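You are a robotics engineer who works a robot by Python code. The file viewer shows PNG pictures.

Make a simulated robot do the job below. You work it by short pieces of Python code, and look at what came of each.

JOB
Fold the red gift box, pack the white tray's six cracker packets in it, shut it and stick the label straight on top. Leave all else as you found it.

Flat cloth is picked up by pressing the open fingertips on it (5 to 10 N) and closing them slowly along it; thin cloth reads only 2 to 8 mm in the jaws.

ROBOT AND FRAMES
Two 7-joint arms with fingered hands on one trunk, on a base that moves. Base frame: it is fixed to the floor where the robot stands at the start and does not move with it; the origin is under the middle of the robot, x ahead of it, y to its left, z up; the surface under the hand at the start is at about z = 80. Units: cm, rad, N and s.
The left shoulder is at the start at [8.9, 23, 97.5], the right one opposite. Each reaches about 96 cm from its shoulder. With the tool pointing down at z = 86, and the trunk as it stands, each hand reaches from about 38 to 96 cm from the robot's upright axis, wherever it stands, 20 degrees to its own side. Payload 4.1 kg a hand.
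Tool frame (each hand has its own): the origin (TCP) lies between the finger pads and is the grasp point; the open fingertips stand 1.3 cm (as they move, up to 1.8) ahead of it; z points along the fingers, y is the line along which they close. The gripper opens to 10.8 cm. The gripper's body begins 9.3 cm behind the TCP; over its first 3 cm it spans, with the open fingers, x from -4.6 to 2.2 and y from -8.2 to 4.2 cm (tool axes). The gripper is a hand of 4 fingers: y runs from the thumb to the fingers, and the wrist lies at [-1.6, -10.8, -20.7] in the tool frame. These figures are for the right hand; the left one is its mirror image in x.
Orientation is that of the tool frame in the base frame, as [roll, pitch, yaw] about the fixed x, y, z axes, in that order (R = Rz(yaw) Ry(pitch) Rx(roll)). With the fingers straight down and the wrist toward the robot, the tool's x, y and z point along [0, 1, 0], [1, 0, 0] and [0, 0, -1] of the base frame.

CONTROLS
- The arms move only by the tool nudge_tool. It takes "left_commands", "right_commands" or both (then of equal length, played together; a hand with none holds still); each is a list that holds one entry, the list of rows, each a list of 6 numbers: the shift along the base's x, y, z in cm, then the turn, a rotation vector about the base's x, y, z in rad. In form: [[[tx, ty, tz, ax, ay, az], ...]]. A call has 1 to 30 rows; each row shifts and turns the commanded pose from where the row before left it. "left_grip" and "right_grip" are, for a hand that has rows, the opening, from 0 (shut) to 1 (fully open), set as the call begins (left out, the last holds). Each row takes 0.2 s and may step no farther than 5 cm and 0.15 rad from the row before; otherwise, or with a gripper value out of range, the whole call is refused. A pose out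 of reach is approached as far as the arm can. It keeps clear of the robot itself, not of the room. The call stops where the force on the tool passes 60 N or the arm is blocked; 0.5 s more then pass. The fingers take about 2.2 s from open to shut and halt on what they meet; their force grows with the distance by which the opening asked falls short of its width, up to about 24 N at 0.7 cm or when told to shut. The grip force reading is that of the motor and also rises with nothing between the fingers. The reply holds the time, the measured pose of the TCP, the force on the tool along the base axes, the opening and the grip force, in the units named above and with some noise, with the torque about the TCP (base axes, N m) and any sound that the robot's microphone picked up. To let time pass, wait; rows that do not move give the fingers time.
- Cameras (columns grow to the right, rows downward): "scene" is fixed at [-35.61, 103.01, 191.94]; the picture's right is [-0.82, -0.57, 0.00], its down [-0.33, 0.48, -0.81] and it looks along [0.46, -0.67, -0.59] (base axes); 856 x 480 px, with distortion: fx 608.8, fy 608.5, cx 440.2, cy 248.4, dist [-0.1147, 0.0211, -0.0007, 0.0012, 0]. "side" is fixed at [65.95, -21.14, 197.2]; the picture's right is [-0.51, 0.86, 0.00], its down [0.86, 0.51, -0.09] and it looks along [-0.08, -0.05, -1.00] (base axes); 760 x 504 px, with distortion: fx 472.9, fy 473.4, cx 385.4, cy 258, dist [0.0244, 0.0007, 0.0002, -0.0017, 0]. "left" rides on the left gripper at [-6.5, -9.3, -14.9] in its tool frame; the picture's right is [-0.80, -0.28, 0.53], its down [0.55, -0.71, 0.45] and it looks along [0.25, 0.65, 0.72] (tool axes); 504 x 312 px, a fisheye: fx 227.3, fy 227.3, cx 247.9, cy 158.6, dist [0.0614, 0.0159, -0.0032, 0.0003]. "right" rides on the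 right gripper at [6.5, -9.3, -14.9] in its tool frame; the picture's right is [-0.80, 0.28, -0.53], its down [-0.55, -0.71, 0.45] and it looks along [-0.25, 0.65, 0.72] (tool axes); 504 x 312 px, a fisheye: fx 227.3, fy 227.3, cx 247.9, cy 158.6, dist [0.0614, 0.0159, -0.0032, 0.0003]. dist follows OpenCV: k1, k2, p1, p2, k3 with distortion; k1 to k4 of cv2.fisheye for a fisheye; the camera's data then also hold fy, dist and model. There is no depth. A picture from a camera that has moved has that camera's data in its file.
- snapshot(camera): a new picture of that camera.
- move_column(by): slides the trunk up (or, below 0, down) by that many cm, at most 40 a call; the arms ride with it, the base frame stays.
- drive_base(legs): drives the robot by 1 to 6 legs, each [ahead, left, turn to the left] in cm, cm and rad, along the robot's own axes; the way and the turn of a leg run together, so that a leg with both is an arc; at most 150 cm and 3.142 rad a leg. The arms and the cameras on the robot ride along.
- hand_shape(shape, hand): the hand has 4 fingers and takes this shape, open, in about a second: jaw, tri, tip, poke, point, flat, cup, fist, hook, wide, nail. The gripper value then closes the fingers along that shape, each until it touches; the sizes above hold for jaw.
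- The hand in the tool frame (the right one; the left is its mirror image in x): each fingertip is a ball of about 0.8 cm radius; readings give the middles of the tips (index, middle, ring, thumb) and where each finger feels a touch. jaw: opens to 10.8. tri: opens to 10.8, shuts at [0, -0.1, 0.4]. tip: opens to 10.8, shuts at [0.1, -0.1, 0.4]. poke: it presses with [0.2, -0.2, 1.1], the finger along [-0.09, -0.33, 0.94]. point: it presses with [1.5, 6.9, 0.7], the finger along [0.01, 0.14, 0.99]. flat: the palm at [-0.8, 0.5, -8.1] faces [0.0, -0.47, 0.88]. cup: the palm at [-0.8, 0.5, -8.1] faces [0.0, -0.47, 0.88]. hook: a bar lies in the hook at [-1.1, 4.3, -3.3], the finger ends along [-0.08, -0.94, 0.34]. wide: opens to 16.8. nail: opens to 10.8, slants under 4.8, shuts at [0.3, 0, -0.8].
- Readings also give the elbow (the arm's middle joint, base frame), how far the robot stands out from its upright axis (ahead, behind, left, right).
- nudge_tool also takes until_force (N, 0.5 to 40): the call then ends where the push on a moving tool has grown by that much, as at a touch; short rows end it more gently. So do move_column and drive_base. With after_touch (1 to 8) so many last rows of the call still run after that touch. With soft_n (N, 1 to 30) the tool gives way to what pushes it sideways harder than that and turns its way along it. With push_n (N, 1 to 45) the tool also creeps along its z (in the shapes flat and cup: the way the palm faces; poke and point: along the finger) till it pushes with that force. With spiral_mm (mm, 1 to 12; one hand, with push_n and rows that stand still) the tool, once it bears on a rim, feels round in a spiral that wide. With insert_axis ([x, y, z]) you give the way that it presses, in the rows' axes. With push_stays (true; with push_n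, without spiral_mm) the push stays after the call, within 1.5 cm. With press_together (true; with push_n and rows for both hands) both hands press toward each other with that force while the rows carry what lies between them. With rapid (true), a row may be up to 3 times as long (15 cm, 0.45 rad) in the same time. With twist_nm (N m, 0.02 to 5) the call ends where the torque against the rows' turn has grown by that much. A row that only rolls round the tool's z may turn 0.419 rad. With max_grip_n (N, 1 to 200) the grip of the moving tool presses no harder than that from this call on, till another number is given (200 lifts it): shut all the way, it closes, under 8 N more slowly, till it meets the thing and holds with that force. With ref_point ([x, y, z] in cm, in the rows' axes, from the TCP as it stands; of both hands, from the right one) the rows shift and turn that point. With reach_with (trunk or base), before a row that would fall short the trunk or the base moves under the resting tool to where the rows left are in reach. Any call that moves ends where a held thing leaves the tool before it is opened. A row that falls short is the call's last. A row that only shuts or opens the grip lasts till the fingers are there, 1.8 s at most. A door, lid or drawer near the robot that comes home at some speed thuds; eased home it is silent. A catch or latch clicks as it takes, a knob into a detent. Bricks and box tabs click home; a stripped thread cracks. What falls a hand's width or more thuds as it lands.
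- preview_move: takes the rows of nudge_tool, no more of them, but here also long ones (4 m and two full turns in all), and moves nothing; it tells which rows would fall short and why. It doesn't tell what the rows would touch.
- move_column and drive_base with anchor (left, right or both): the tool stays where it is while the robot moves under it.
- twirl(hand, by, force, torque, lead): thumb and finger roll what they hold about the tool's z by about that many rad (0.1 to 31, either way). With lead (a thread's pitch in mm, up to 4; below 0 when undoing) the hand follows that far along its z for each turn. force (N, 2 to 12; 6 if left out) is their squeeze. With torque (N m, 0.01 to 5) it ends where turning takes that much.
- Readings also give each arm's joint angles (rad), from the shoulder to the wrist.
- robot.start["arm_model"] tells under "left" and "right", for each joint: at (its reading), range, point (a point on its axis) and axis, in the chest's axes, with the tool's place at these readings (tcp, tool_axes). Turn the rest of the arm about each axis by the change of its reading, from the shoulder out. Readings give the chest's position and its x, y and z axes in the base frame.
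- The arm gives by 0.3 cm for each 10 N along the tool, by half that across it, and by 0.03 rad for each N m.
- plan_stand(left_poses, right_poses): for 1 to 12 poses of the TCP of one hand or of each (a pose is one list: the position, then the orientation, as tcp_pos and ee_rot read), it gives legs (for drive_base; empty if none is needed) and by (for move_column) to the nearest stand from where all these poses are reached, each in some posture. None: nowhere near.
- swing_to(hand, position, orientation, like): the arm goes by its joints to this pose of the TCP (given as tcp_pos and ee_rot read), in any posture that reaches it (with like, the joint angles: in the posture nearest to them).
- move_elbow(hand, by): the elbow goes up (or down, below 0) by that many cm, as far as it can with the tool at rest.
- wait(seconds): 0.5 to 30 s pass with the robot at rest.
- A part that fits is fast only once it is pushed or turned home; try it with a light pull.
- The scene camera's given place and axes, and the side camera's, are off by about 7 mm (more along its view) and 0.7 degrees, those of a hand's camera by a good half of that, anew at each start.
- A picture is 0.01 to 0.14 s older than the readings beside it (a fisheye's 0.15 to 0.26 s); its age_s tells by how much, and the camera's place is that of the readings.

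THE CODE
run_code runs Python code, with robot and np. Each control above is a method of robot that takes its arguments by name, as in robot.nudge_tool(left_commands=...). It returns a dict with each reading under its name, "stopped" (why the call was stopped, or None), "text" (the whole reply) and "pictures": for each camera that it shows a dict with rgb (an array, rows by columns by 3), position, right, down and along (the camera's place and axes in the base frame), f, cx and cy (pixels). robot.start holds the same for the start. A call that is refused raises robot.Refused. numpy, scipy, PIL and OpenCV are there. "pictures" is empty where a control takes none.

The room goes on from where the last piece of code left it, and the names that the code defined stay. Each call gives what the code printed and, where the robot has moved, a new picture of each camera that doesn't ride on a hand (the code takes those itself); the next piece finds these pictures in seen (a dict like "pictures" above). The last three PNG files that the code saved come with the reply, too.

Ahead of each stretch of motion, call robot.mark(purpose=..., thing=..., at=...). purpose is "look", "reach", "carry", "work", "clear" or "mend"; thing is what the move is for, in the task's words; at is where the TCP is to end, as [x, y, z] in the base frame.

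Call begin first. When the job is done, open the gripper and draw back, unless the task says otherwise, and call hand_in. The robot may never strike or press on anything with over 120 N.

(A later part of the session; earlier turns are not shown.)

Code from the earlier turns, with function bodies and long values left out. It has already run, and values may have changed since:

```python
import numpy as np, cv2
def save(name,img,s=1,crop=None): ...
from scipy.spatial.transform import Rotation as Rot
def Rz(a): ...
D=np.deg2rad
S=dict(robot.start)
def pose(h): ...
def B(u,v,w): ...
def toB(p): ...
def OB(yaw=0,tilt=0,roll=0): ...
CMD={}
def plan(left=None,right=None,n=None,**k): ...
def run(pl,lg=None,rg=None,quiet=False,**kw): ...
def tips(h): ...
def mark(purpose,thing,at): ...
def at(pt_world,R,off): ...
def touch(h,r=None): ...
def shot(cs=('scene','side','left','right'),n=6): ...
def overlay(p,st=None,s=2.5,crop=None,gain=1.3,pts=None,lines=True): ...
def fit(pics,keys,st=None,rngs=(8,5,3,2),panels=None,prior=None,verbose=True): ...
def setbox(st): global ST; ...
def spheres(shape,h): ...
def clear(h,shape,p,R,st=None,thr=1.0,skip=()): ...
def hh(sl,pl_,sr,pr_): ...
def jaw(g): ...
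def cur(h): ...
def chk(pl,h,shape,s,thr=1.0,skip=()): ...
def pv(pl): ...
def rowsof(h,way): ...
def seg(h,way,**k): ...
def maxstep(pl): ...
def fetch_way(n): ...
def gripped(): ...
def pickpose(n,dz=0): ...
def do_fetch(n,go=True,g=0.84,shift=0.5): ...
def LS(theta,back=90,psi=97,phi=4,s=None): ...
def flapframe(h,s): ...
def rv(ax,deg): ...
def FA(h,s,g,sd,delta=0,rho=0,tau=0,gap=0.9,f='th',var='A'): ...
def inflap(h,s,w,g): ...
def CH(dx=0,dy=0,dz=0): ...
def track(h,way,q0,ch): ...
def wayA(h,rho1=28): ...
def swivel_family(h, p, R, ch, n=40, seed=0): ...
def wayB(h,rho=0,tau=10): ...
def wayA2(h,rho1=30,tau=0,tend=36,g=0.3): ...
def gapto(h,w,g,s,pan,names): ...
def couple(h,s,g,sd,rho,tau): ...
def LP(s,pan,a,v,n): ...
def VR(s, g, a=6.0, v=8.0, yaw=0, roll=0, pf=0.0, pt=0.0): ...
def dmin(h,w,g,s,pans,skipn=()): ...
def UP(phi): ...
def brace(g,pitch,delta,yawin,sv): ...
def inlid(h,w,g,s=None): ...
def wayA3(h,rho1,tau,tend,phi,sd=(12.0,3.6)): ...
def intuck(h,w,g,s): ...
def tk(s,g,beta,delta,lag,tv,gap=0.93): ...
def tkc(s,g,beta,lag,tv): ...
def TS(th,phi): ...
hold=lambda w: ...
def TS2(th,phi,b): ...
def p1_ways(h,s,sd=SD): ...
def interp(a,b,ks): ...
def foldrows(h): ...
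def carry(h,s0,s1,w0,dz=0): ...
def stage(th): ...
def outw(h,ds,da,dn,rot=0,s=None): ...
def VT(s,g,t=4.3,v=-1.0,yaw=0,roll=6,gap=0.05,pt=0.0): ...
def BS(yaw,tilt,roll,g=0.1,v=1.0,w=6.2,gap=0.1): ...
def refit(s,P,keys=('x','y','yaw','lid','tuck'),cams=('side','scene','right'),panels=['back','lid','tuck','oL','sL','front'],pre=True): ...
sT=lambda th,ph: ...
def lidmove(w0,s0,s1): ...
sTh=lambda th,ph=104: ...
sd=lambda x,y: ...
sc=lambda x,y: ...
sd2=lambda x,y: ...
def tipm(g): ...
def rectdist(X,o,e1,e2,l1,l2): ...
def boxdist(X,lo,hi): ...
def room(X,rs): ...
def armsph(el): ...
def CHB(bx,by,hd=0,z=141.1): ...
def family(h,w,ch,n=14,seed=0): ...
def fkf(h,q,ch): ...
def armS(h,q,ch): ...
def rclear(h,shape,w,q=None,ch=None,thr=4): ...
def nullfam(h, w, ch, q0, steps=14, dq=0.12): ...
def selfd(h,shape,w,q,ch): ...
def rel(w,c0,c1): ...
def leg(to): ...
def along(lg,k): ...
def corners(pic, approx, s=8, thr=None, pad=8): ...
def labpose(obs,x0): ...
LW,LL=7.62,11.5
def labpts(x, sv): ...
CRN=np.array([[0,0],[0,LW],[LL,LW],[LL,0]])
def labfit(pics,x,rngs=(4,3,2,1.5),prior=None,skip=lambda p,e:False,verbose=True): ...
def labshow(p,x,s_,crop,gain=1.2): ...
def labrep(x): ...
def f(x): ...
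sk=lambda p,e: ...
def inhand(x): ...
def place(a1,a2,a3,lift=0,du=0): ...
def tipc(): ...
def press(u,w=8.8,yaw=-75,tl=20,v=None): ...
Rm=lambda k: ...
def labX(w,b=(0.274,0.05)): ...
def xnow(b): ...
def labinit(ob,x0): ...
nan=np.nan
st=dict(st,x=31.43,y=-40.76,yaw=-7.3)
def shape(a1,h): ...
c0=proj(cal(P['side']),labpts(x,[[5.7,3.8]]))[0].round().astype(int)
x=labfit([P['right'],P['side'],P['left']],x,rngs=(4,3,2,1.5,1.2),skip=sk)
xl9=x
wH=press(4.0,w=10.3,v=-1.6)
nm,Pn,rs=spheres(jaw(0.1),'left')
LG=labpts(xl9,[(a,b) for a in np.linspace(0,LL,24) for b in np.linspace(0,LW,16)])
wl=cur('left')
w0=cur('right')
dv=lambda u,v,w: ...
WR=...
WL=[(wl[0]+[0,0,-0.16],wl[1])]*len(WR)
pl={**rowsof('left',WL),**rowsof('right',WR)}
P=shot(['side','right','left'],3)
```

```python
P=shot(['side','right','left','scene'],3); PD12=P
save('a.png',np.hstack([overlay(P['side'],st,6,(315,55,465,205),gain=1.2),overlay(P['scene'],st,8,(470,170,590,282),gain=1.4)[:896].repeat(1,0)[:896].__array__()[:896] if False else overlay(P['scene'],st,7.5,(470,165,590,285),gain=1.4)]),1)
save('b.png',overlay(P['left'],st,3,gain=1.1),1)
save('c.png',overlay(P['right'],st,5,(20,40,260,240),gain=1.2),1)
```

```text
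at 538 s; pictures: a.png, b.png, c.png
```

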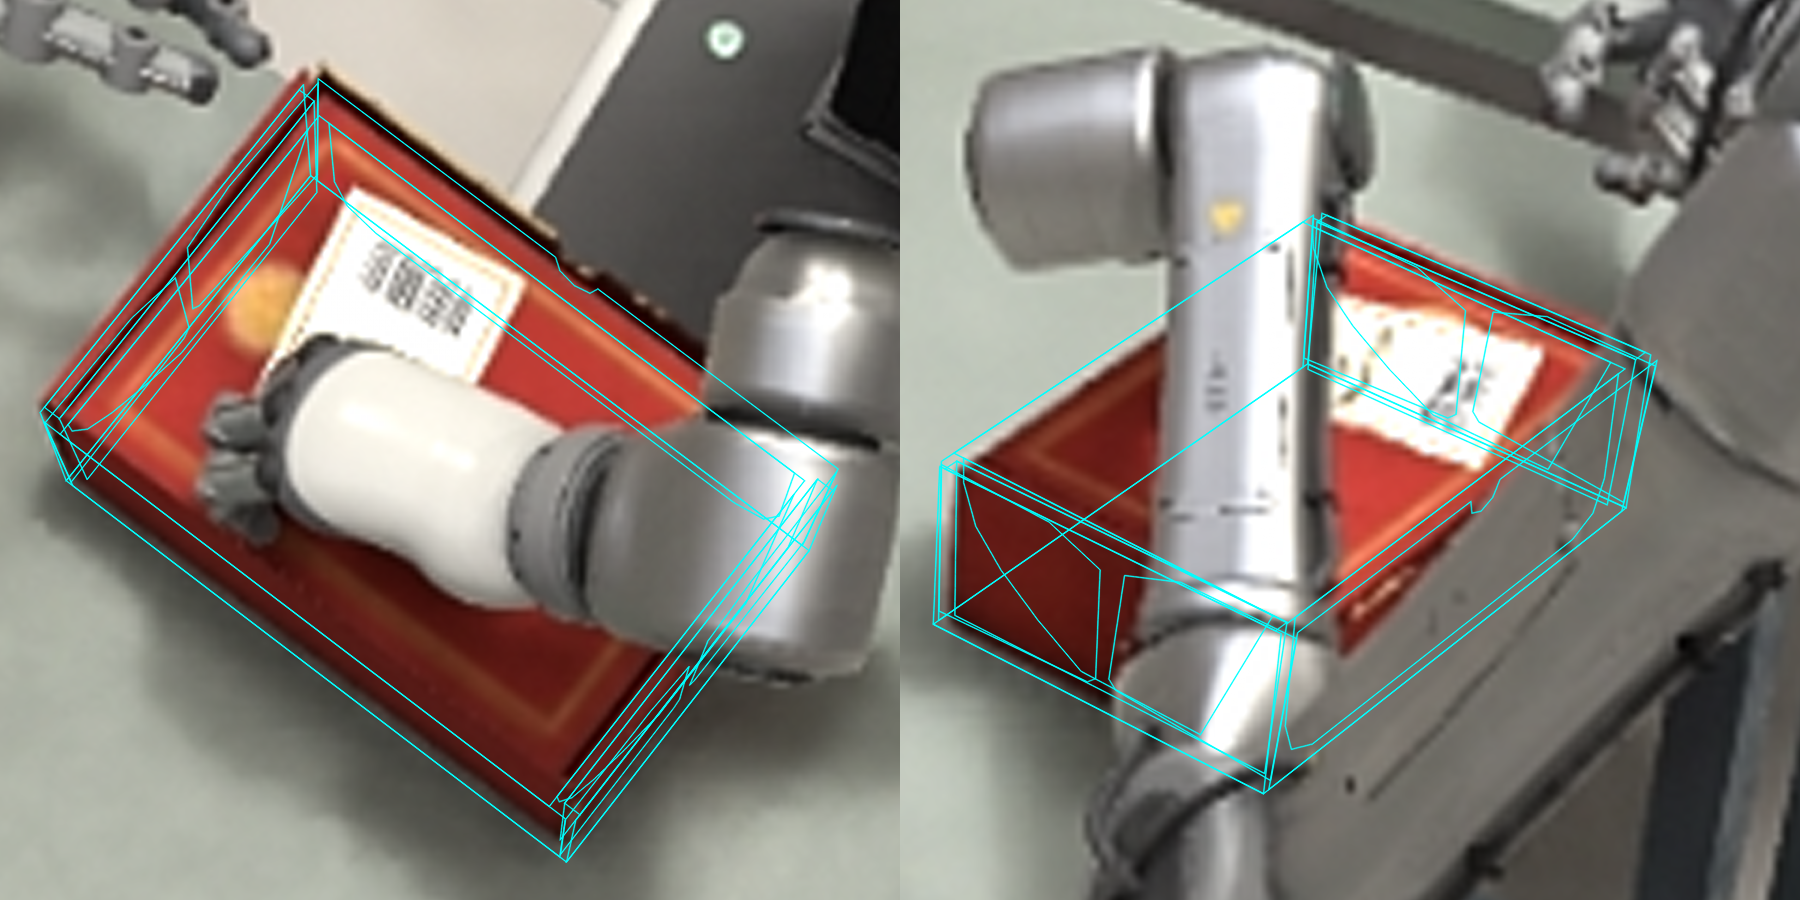

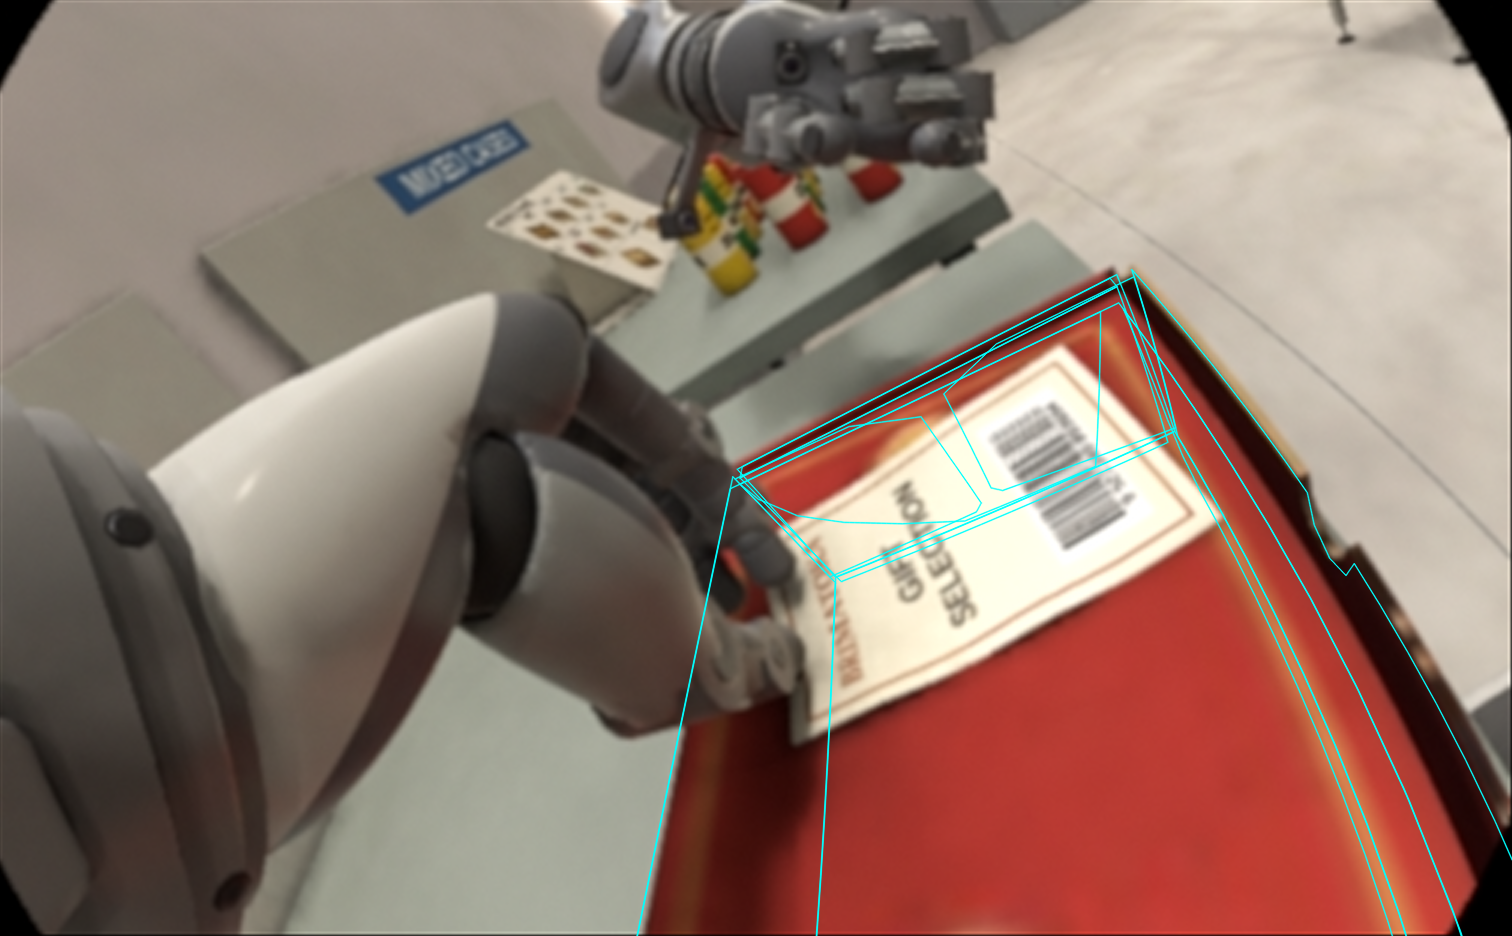

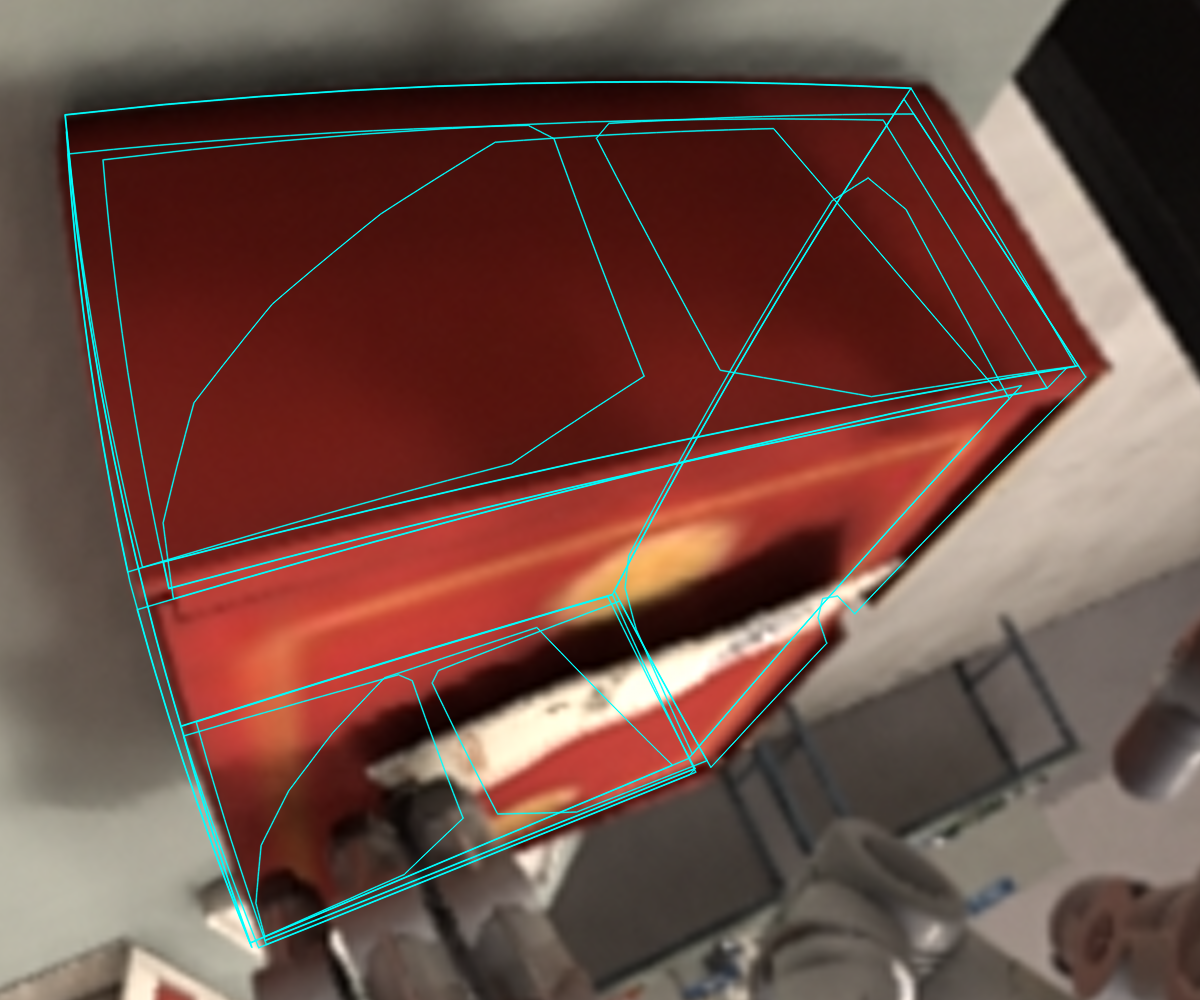

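```python
ob=[(P['left'],np.array([[1061,345],[1222,520],[793,745],[nan,nan]])/3),
    (P['right'],np.array([[900,562],[nan,nan],[nan,nan],[366,770]])/5+[20,40]),
    (P['side'],np.array([[352,187],[524,277],[nan,nan],[nan,nan]])/6+[315,55]),
    (P['scene'],(np.array([[1542,347],[1482,470],[nan,nan],[nan,nan]])-[900,0])/7.5+[470,165])]
x=labinit(ob,np.r_[B(-6,-6,9),0,0,0,0,0]); print(toB(labpts(x,CRN)).round(2).tolist(),np.degrees(x[3:]).round(1))
x=labfit([P['left'],P['right'],P['side']],x,rngs=(3,2,1.5),skip=lambda p,e:(p['name']=='side' and e[0]>4.5) or (p['name']=='left' and e[0]>9.5 and e[1]<6.5) or (p['name']=='right' and e[0]>8 and e[1]>1))
s=fit([P['side'],P['right'],P['left']],['x','y','yaw'],dict(st,x=31.0,yaw=-6.5),rngs=(3,2,1.5),panels=['lid','sR','front','back','oR']); setbox(s)
print(toB(labpts(x,[[0,0],[0,LW],[3.83,0],[3.83,LW],[7.67,0],[7.67,LW],[LL,0],[LL,LW]])).round(2).tolist()); print(np.degrees(Rot.from_rotvec(x[3:6]).as_euler('ZYX')).round(1)-[s['yaw'],0,0],np.degrees(x[6:]).round(1)); print(toB(tips('left')).round(2).tolist(),touch('left'))
xl12=x
save('a.png',np.hstack([labshow(P['right'],x,6,(70,120,220,230),gain=1.1),labshow(P['left'],x,4.4,(230,105,420,255),gain=1)]),1)
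save('b.png',np.hstack([overlay(P['right'],st,6,(70,120,220,230),gain=1.1,lines=False),overlay(P['left'],st,4.4,(230,105,420,255),gain=1,lines=False)]),1)
```

```text
[[-5.59, -8.76, 9.31], [-7.03, -1.4, 7.97], [4.25, 0.83, 8.07], [5.69, -6.53, 9.41]] [-10.1  -0.8   3.9  -0.   -0. ]
[53, 50, 26] res 0.44
[73, 34, 49] {'x': np.float64(31.14), 'y': np.float64(-41.13), 'yaw': np.float64(-7.3)} res 0.29
[[-5.35, -8.13, 9.31], [-6.7, -0.7, 8.25], [-1.58, -7.43, 9.4], [-2.94, -0.01, 8.35], [2.2, -6.76, 9.29], [0.84, 0.67, 8.23], [5.96, -6.07, 9.32], [4.61, 1.36, 8.26]]
[10.49553083 -1.4        -8.        ] [ 3.2 -2.1]
[[4.16, -3.81, 9.72], [5.93, -3.37, 9.94], [7.68, -2.74, 10.19], [4.36, -1.15, 9.02]] [None, None, None, [3.93, -1.29, 7.96]]
at 538 s; pictures: a.png, b.png
```

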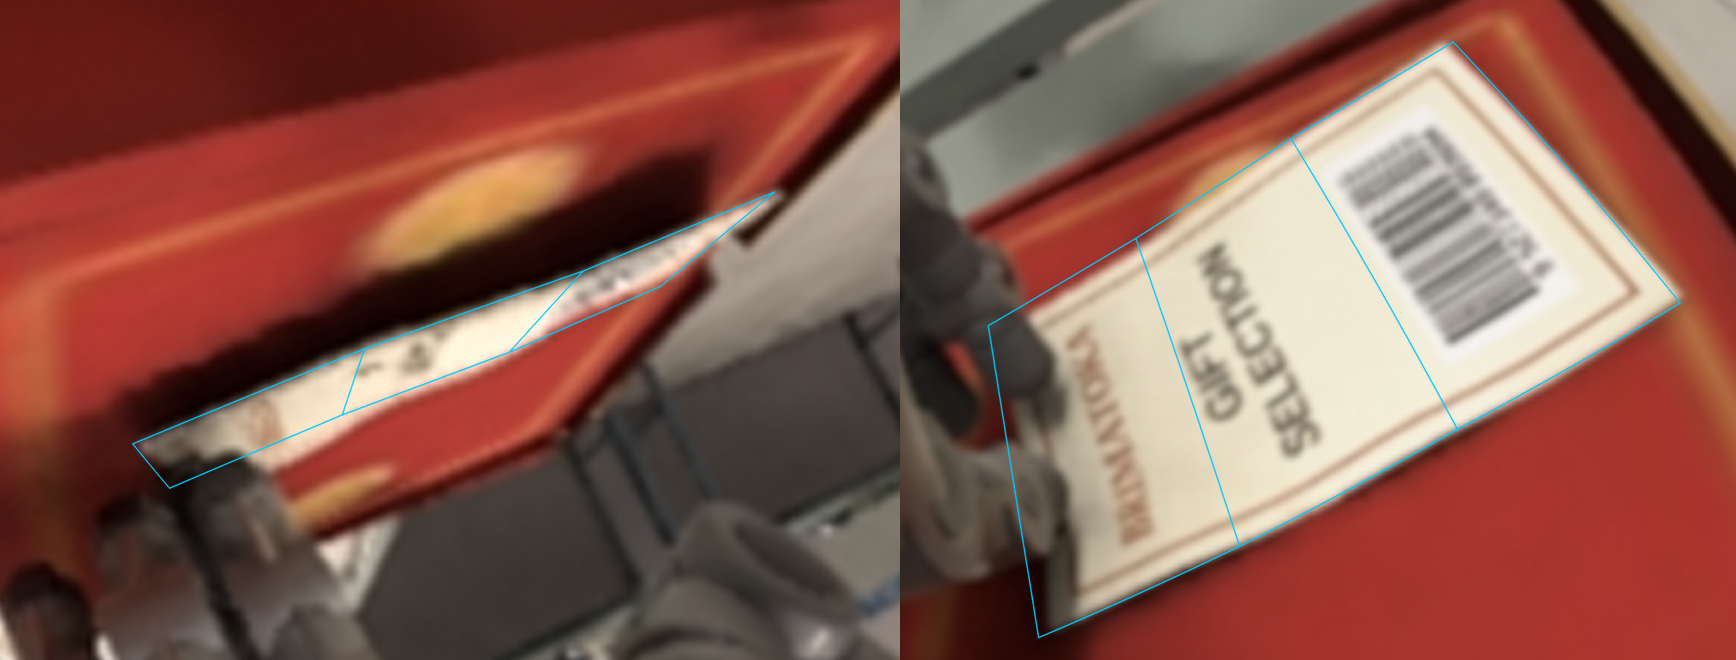

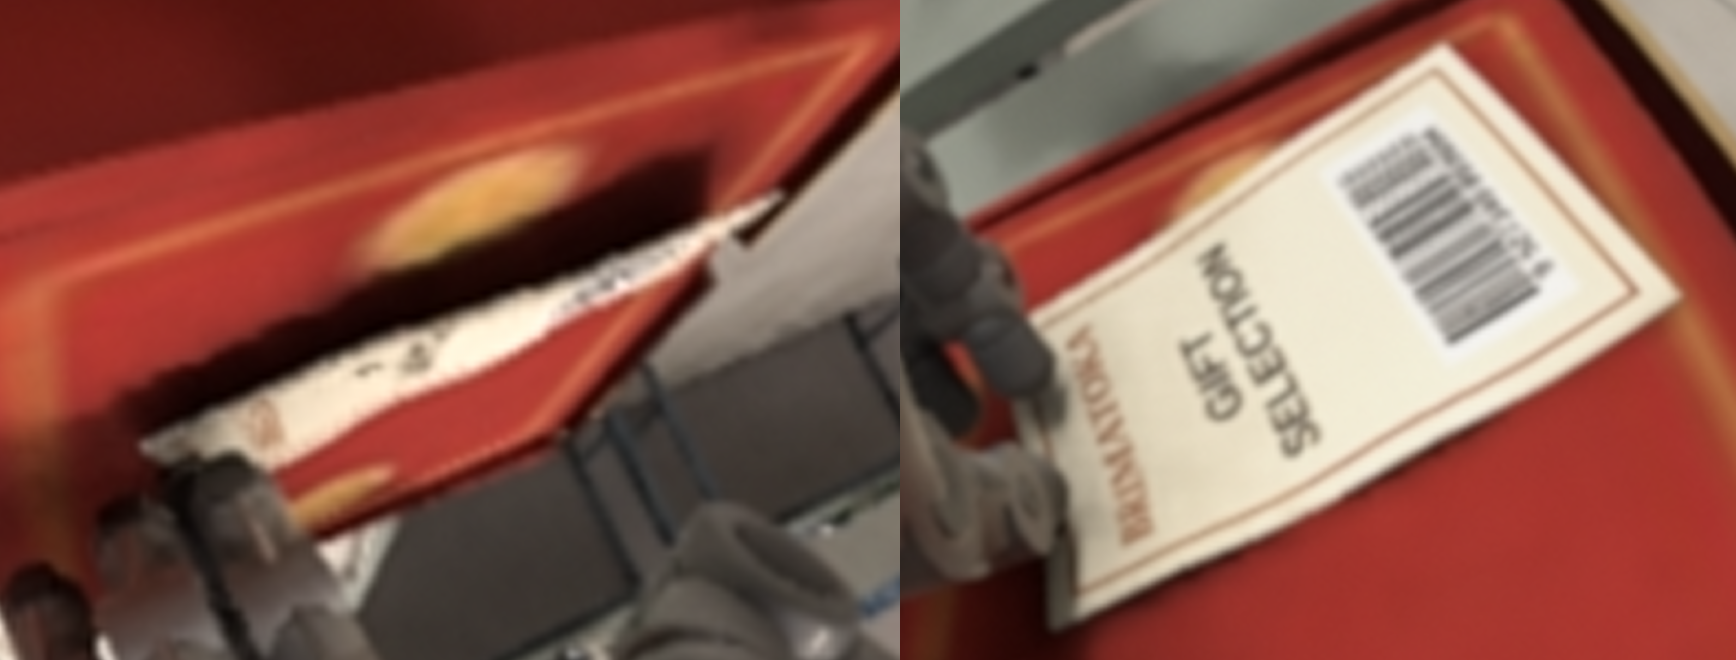

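```python
st=dict(s); setbox(st)
def RH(yaw,pitch,roll):
    R=OB(-90+yaw,-90+pitch,0); return R@Rz(D(roll))
Rp=RH(4,32,15); print(Rp.round(2), np.degrees(Rot.from_matrix(Rp@cur('right')[1].T).magnitude()))
GP=0.22; ixo=np.array([-0.02,1.97,0.43]); print(S['right_fingertips'])
E0=toB(labpts(xl12,[[1.2,0]]))[0]; print(E0.round(2))
wP0=at(B(E0[0]+0.2,E0[1]-0.8-0.9,9.15),Rp,ixo); wP1=at(B(E0[0]-0.3,E0[1]-0.8+1.75,9.15),Rp,ixo)
def tipo(g):
    m=tipc(); y=0.8+5.25*g; m['ix']=[[0.9,3.3,-7.9],[0.55,2.9+3.2*g,-3.4],[0.25,1.5+4.5*g,-1.0],[0,y,0.43]]; m['th']=[list(p) for p in jaw(g)['th']]; return m
for w in (wP0,wP1): print(toB(w[0]).round(1),clear('right',tipo(GP),w[0],w[1],st,1.5),hh(jaw(0.1),cur('left'),tipo(GP),w))
w0=cur('right'); way=[w0,(wP0[0]+dv(0,-2.2,2.5),interp(w0,wP0,[0.85])[0][1]),wP0]
pl=seg('right',way,step=2.0,rstep=0.12); print(maxstep(pl)); chk(pl,'right',tipo(GP),st,1.0); pv(pl)
```

```text
[[ 0.96 -0.29  0.05]
 [-0.19 -0.5   0.85]
 [-0.22 -0.82 -0.53]] 53.399764056757526
[[-0.03, 1.6, 0.34], [-0.9, -0.4, -5.15], [-2.65, -0.87, -6.01], [0.0, -1.71, 0.27]]
[-4.17 -7.91  9.34]
[-3.5 -8.9 11. ] ixT-lid 0.6, ix1-sR 0.7, ix1-iR 0.7, ix1-oR 0.8, ix1-eFR 1.0, ix1-dR 1.0, mi1-oR 1.3, mi1-sR 1.3, mi1-iR 1.4, mi1-eFR 1.5 ('ix1', 'th2', 6.3)
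[-4.  -6.3 11. ] ixT-lid 0.6, ix1-sR 1.3, ix1-iR 1.3, ix1-dR 1.3 ('ix0', 'th1', 5.7)
{'right': (1.55, 0.108, 11)}
  11 ixT-lid 0.6, ix1-sR 0.7, ix1-iR 0.7, ix1-oR 0.8, ix1-eFR 1.0, ix1-dR 1.0
11 rows: every row is in reach
right fingertips at the last pose, as now bent (base frame): [[26.2, -50.1, 89.4], [25.6, -53.6, 94.2], [23.9, -53.8, 95.4], [27.1, -48.5, 92.2]]
at 538 s; pictures: scene, side
```

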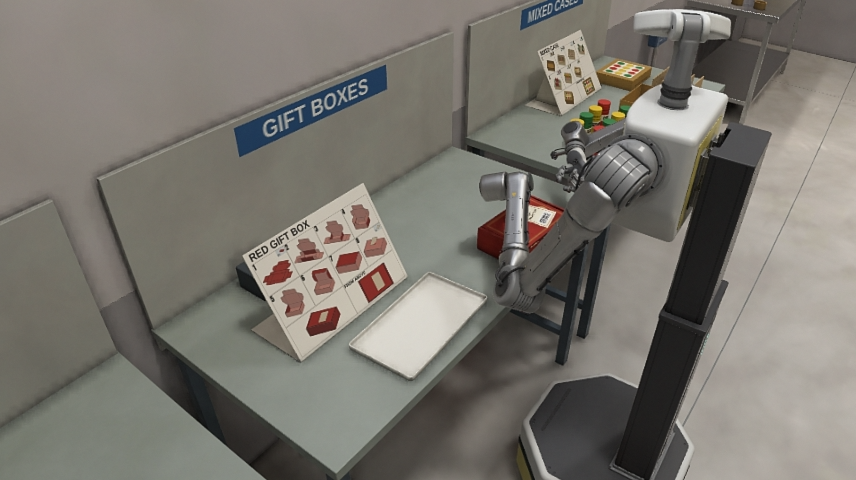

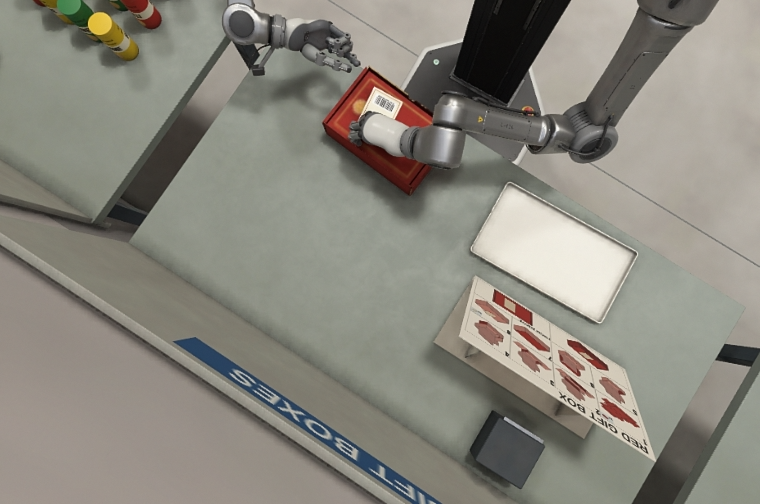

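```python
import inspect
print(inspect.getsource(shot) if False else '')
print(pose('left'), pose('right'))
print(tips('left'), tips('right'))
print(pl.keys() if isinstance(pl,dict) else type(pl))
print(wP0, wP1)
P=shot(['side','scene','right','left'],3)
print(type(P), P.keys() if isinstance(P,dict) else len(P))
```

```text

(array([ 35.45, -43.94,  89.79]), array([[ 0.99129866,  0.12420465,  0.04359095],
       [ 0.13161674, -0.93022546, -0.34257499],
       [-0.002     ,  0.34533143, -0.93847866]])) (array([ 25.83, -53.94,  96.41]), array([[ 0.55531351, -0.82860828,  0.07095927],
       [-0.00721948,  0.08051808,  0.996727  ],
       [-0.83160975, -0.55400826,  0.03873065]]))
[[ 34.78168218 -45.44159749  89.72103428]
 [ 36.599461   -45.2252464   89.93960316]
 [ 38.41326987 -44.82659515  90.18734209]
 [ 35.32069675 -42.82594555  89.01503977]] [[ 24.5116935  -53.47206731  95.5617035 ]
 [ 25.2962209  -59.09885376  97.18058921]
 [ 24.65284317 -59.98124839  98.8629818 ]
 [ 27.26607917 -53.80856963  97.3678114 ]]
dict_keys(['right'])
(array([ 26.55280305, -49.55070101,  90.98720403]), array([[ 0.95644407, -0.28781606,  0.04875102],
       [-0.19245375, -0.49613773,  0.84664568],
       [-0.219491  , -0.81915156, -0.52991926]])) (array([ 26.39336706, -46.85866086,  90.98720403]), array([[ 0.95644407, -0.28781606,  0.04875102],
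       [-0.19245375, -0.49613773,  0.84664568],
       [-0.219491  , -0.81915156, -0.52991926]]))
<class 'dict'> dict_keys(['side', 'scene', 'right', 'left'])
at 538 s; pictures: none, as the robot has not moved
```

```python
from PIL import Image
import cv2
def cropsave(pic,crop,s,name,gain=1.0):
    im=pic['rgb'][crop[1]:crop[3],crop[0]:crop[2]].astype(np.float32)*gain
    im=cv2.resize(np.clip(im,0,255).astype(np.uint8),None,fx=s,fy=s,interpolation=cv2.INTER_CUBIC)
    Image.fromarray(im).save(name)
cropsave(P['side'],(315,55,465,205),6,'a.png')
cropsave(P['scene'],(470,165,590,285),7.5,'b.png')
cropsave(P['right'],(0,0,504,312),2,'c.png')
```

```text
at 538 s; pictures: a.png, b.png, c.png
```

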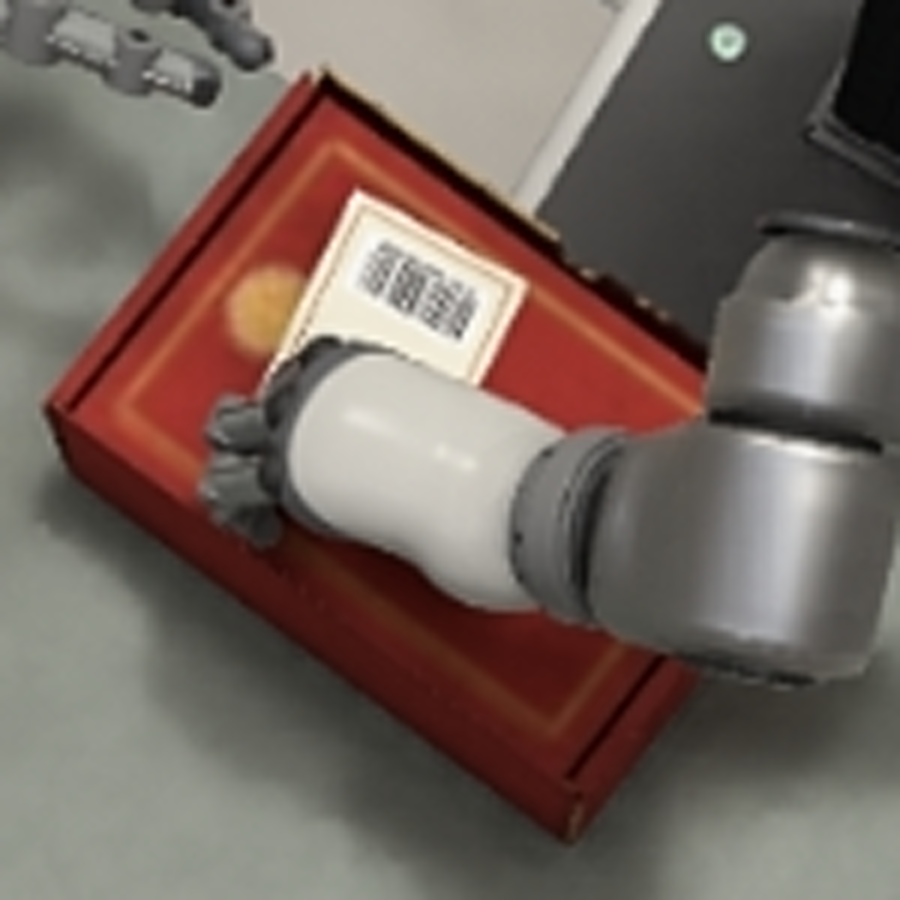

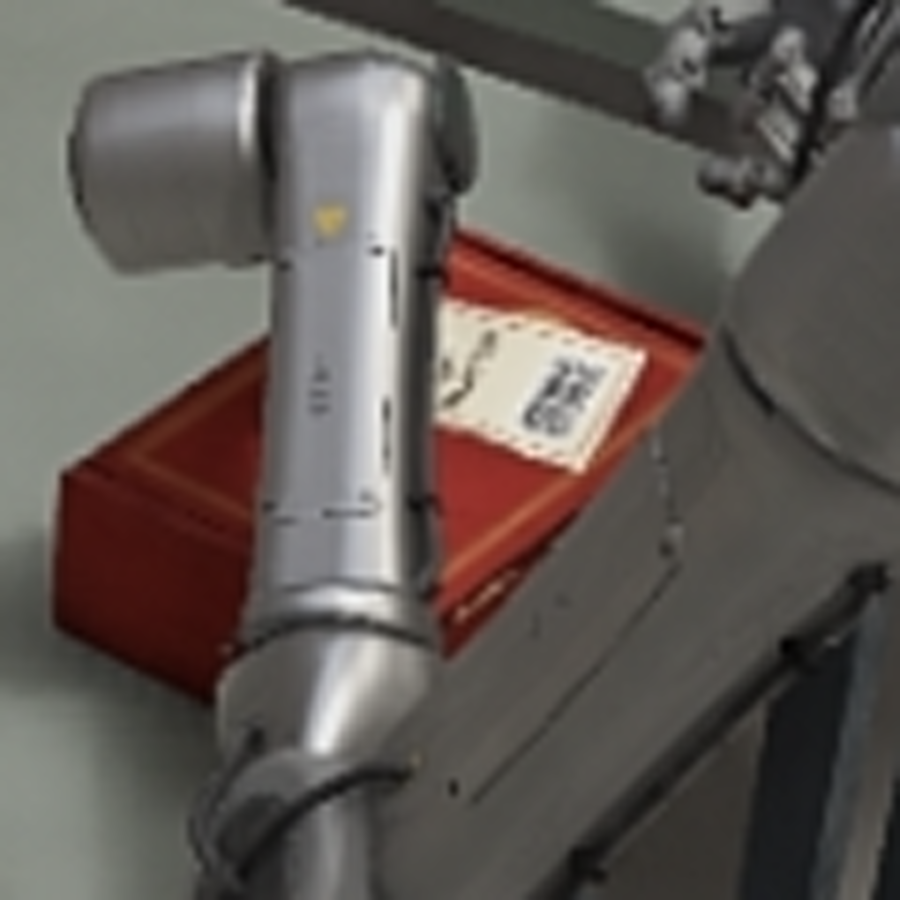

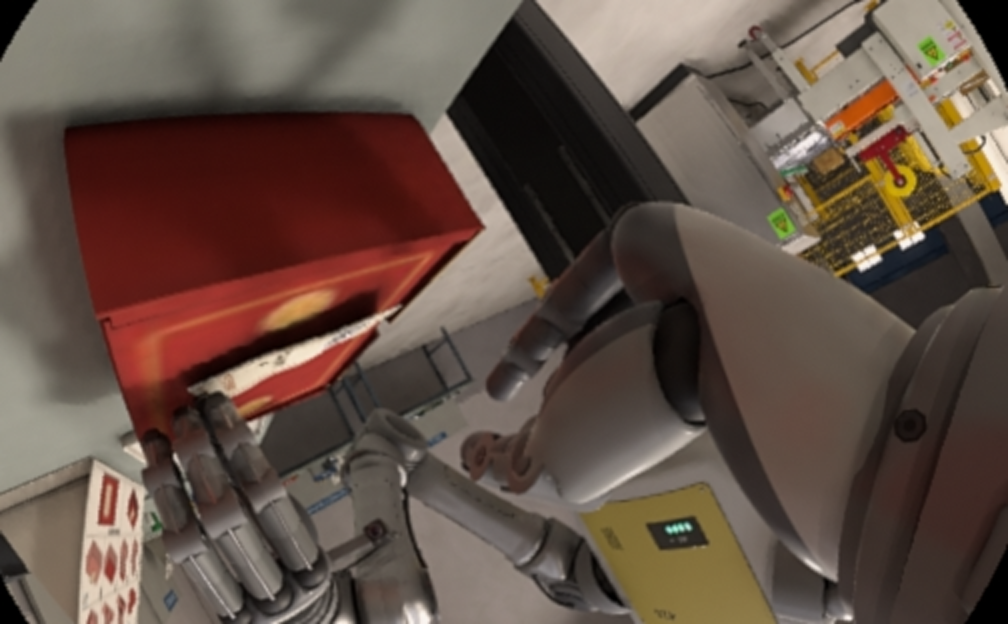

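```python
print(len(pl['right']), GP, ixo)
print(pv(pl))
mark('mend','label',list(wP0[0]))
r=run(pl,rg=GP)
print(tips('right'))
print([toB(t) for t in tips('right')])
P=shot(['side','scene','right','left'],3)
cropsave(P['side'],(315,55,465,205),6,'a.png')
cropsave(P['left'],(0,0,504,312),2,'b.png')
cropsave(P['right'],(0,0,504,312),2,'c.png')
```

```text
2 0.22 [-0.02  1.97  0.43]
11 rows: every row is in reach
right fingertips at the last pose, as now bent (base frame): [[26.2, -50.1, 89.4], [25.6, -53.6, 94.2], [23.9, -53.8, 95.4], [27.1, -48.5, 92.2]]
True
t 540.3 stopped: None
  right [26.81, -49.64, 90.89] [-2.142, 0.221, -0.199] F [1.4, -0.3, -1.3] op 2.39 0.1 q [0.534, 1.257, -1.018, 2.047, -1.63, 1.059, -0.574]
  | left_touch: [-, -, -, [-0.26, -1.75, 1.29]] | right joints allow a turn about the tool's z of: [6.283, -3.84]
[[ 26.32278322 -50.22921096  89.1001815 ]
 [ 25.80609417 -53.63659623  94.13220476]
 [ 24.22443307 -53.79644619  95.35523222]
 [ 27.31706869 -48.38849572  92.45739222]]
[array([-3.62728606, -9.63524144,  9.1001815 ]), array([ -3.70709773, -13.08065463,  14.13220476]), array([ -5.25565534, -13.44006128,  15.35523222]), array([-2.87479732, -7.68316642, 12.45739222])]
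at 540 s; pictures: scene, side, a.png, b.png, c.png
```

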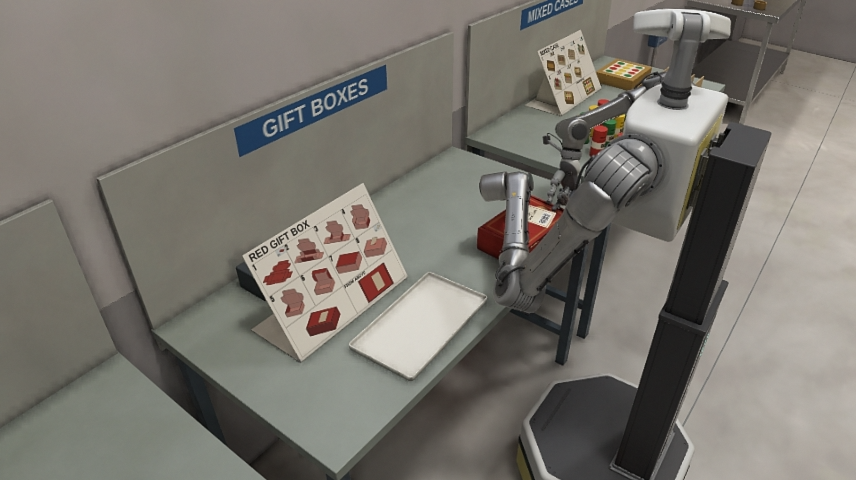

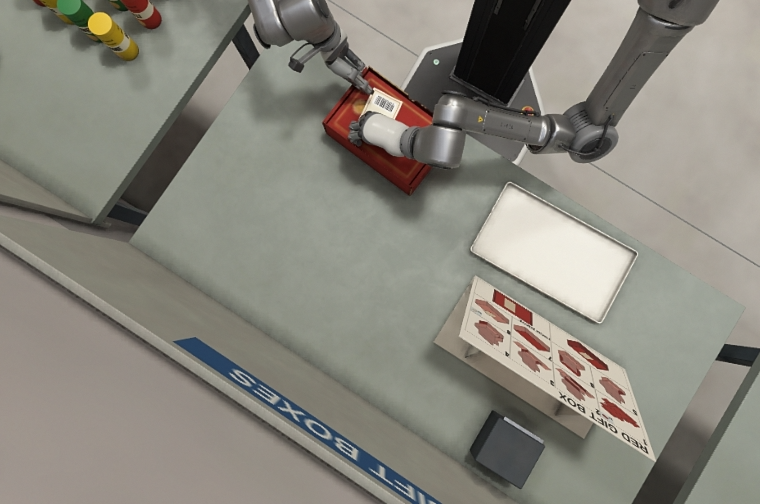

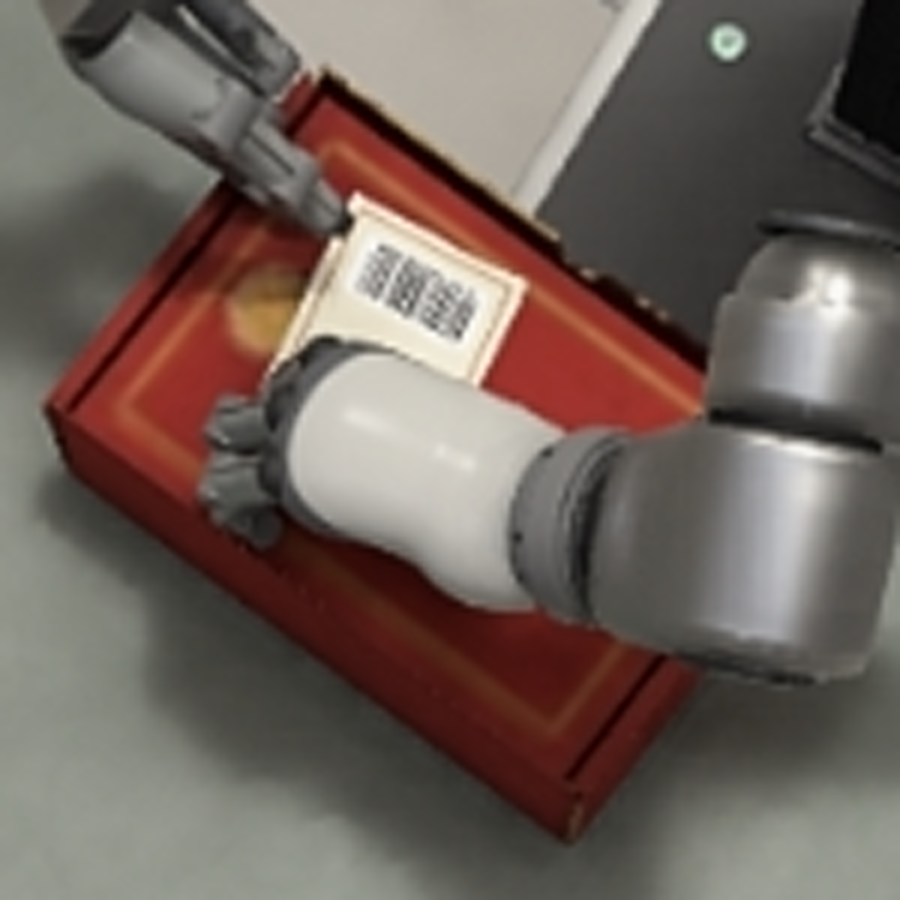

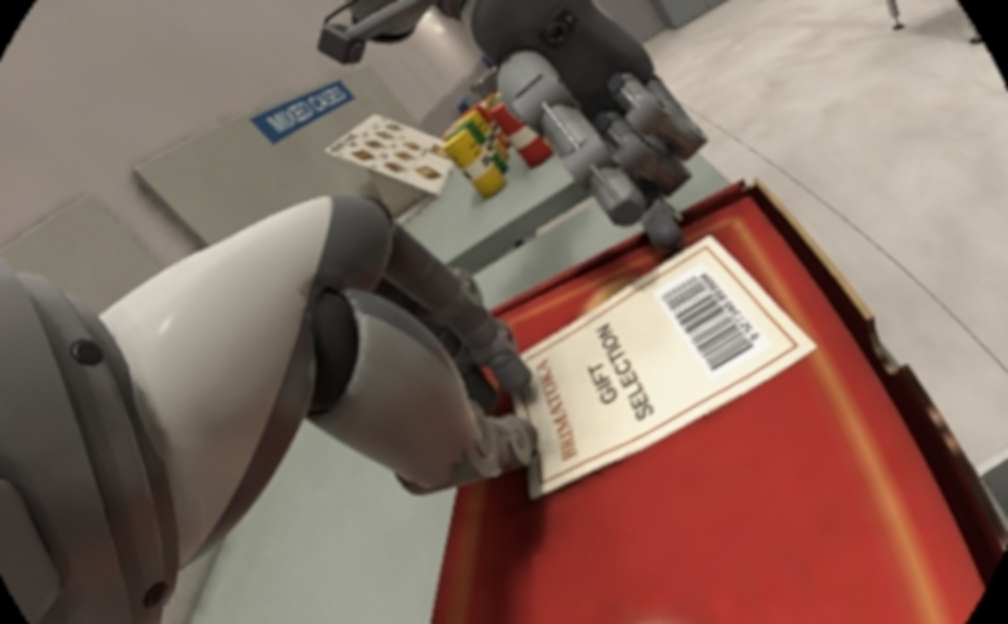

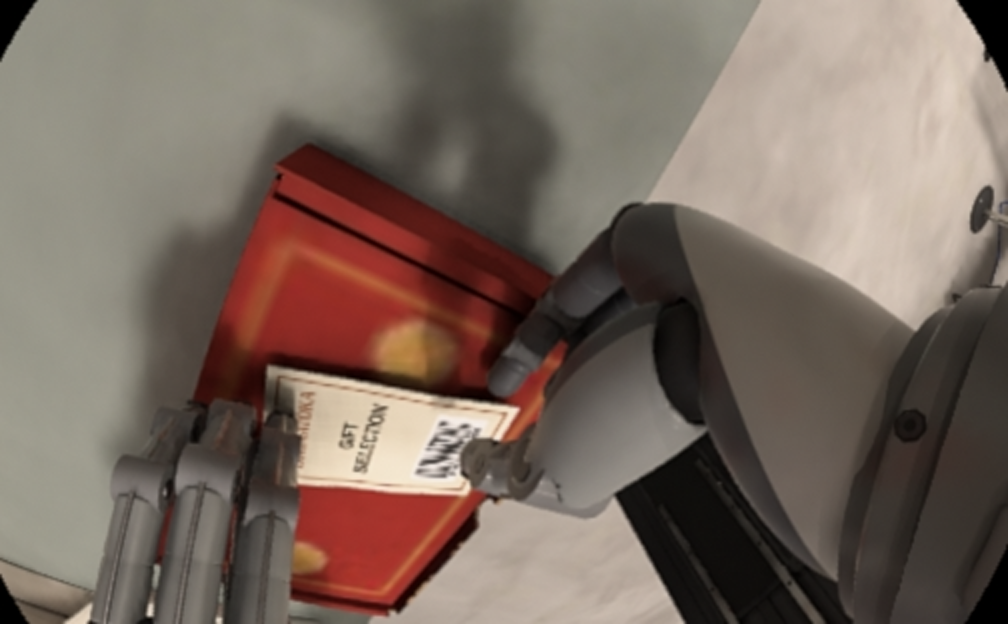

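```python
d=(wP1[0]-wP0[0]); d=d/np.linalg.norm(d)
print(d, cur('right')[0], pose('right')[0])
p0,R0=cur('right')
mark('mend','label',list(p0+d*1.7))
pl=plan(right=[(p0+d*1.7,R0)],step=0.25)
r=run(pl,until_force=2.5)
print([toB(t).round(2) for t in tips('right')], touch('right'), touch('left'))
P=shot(['side','right','left'],3)
cropsave(P['side'],(315,55,465,205),6,'a.png')
cropsave(P['left'],(0,0,504,312),2,'b.png')
cropsave(P['right'],(0,0,504,312),2,'c.png')
```

```text
[-0.05912137  0.9982508   0.        ] [ 26.55280305 -49.55070101  90.98720403] [ 26.81 -49.64  90.89]
t 542.6 stopped: None
  right [26.52, -47.95, 90.96] [-2.139, 0.223, -0.196] F [-0.2, -0.8, -0.1] op 2.39 0.2 q [0.552, 1.22, -1.025, 2.066, -1.665, 1.075, -0.511]
  | left_touch: [-, -, -, [-0.29, -1.67, 1.23]] | right joints allow a turn about the tool's z of: [5.236, -3.84]
[array([-4.13, -7.99,  9.17]), array([ -4.19, -11.45,  14.19]), array([ -5.74, -11.82,  15.42]), array([-3.38, -6.05, 12.53])] None [None, None, None, [4.06, -1.18, 8.09]]
at 543 s; pictures: scene, side, a.png, b.png, c.png
```

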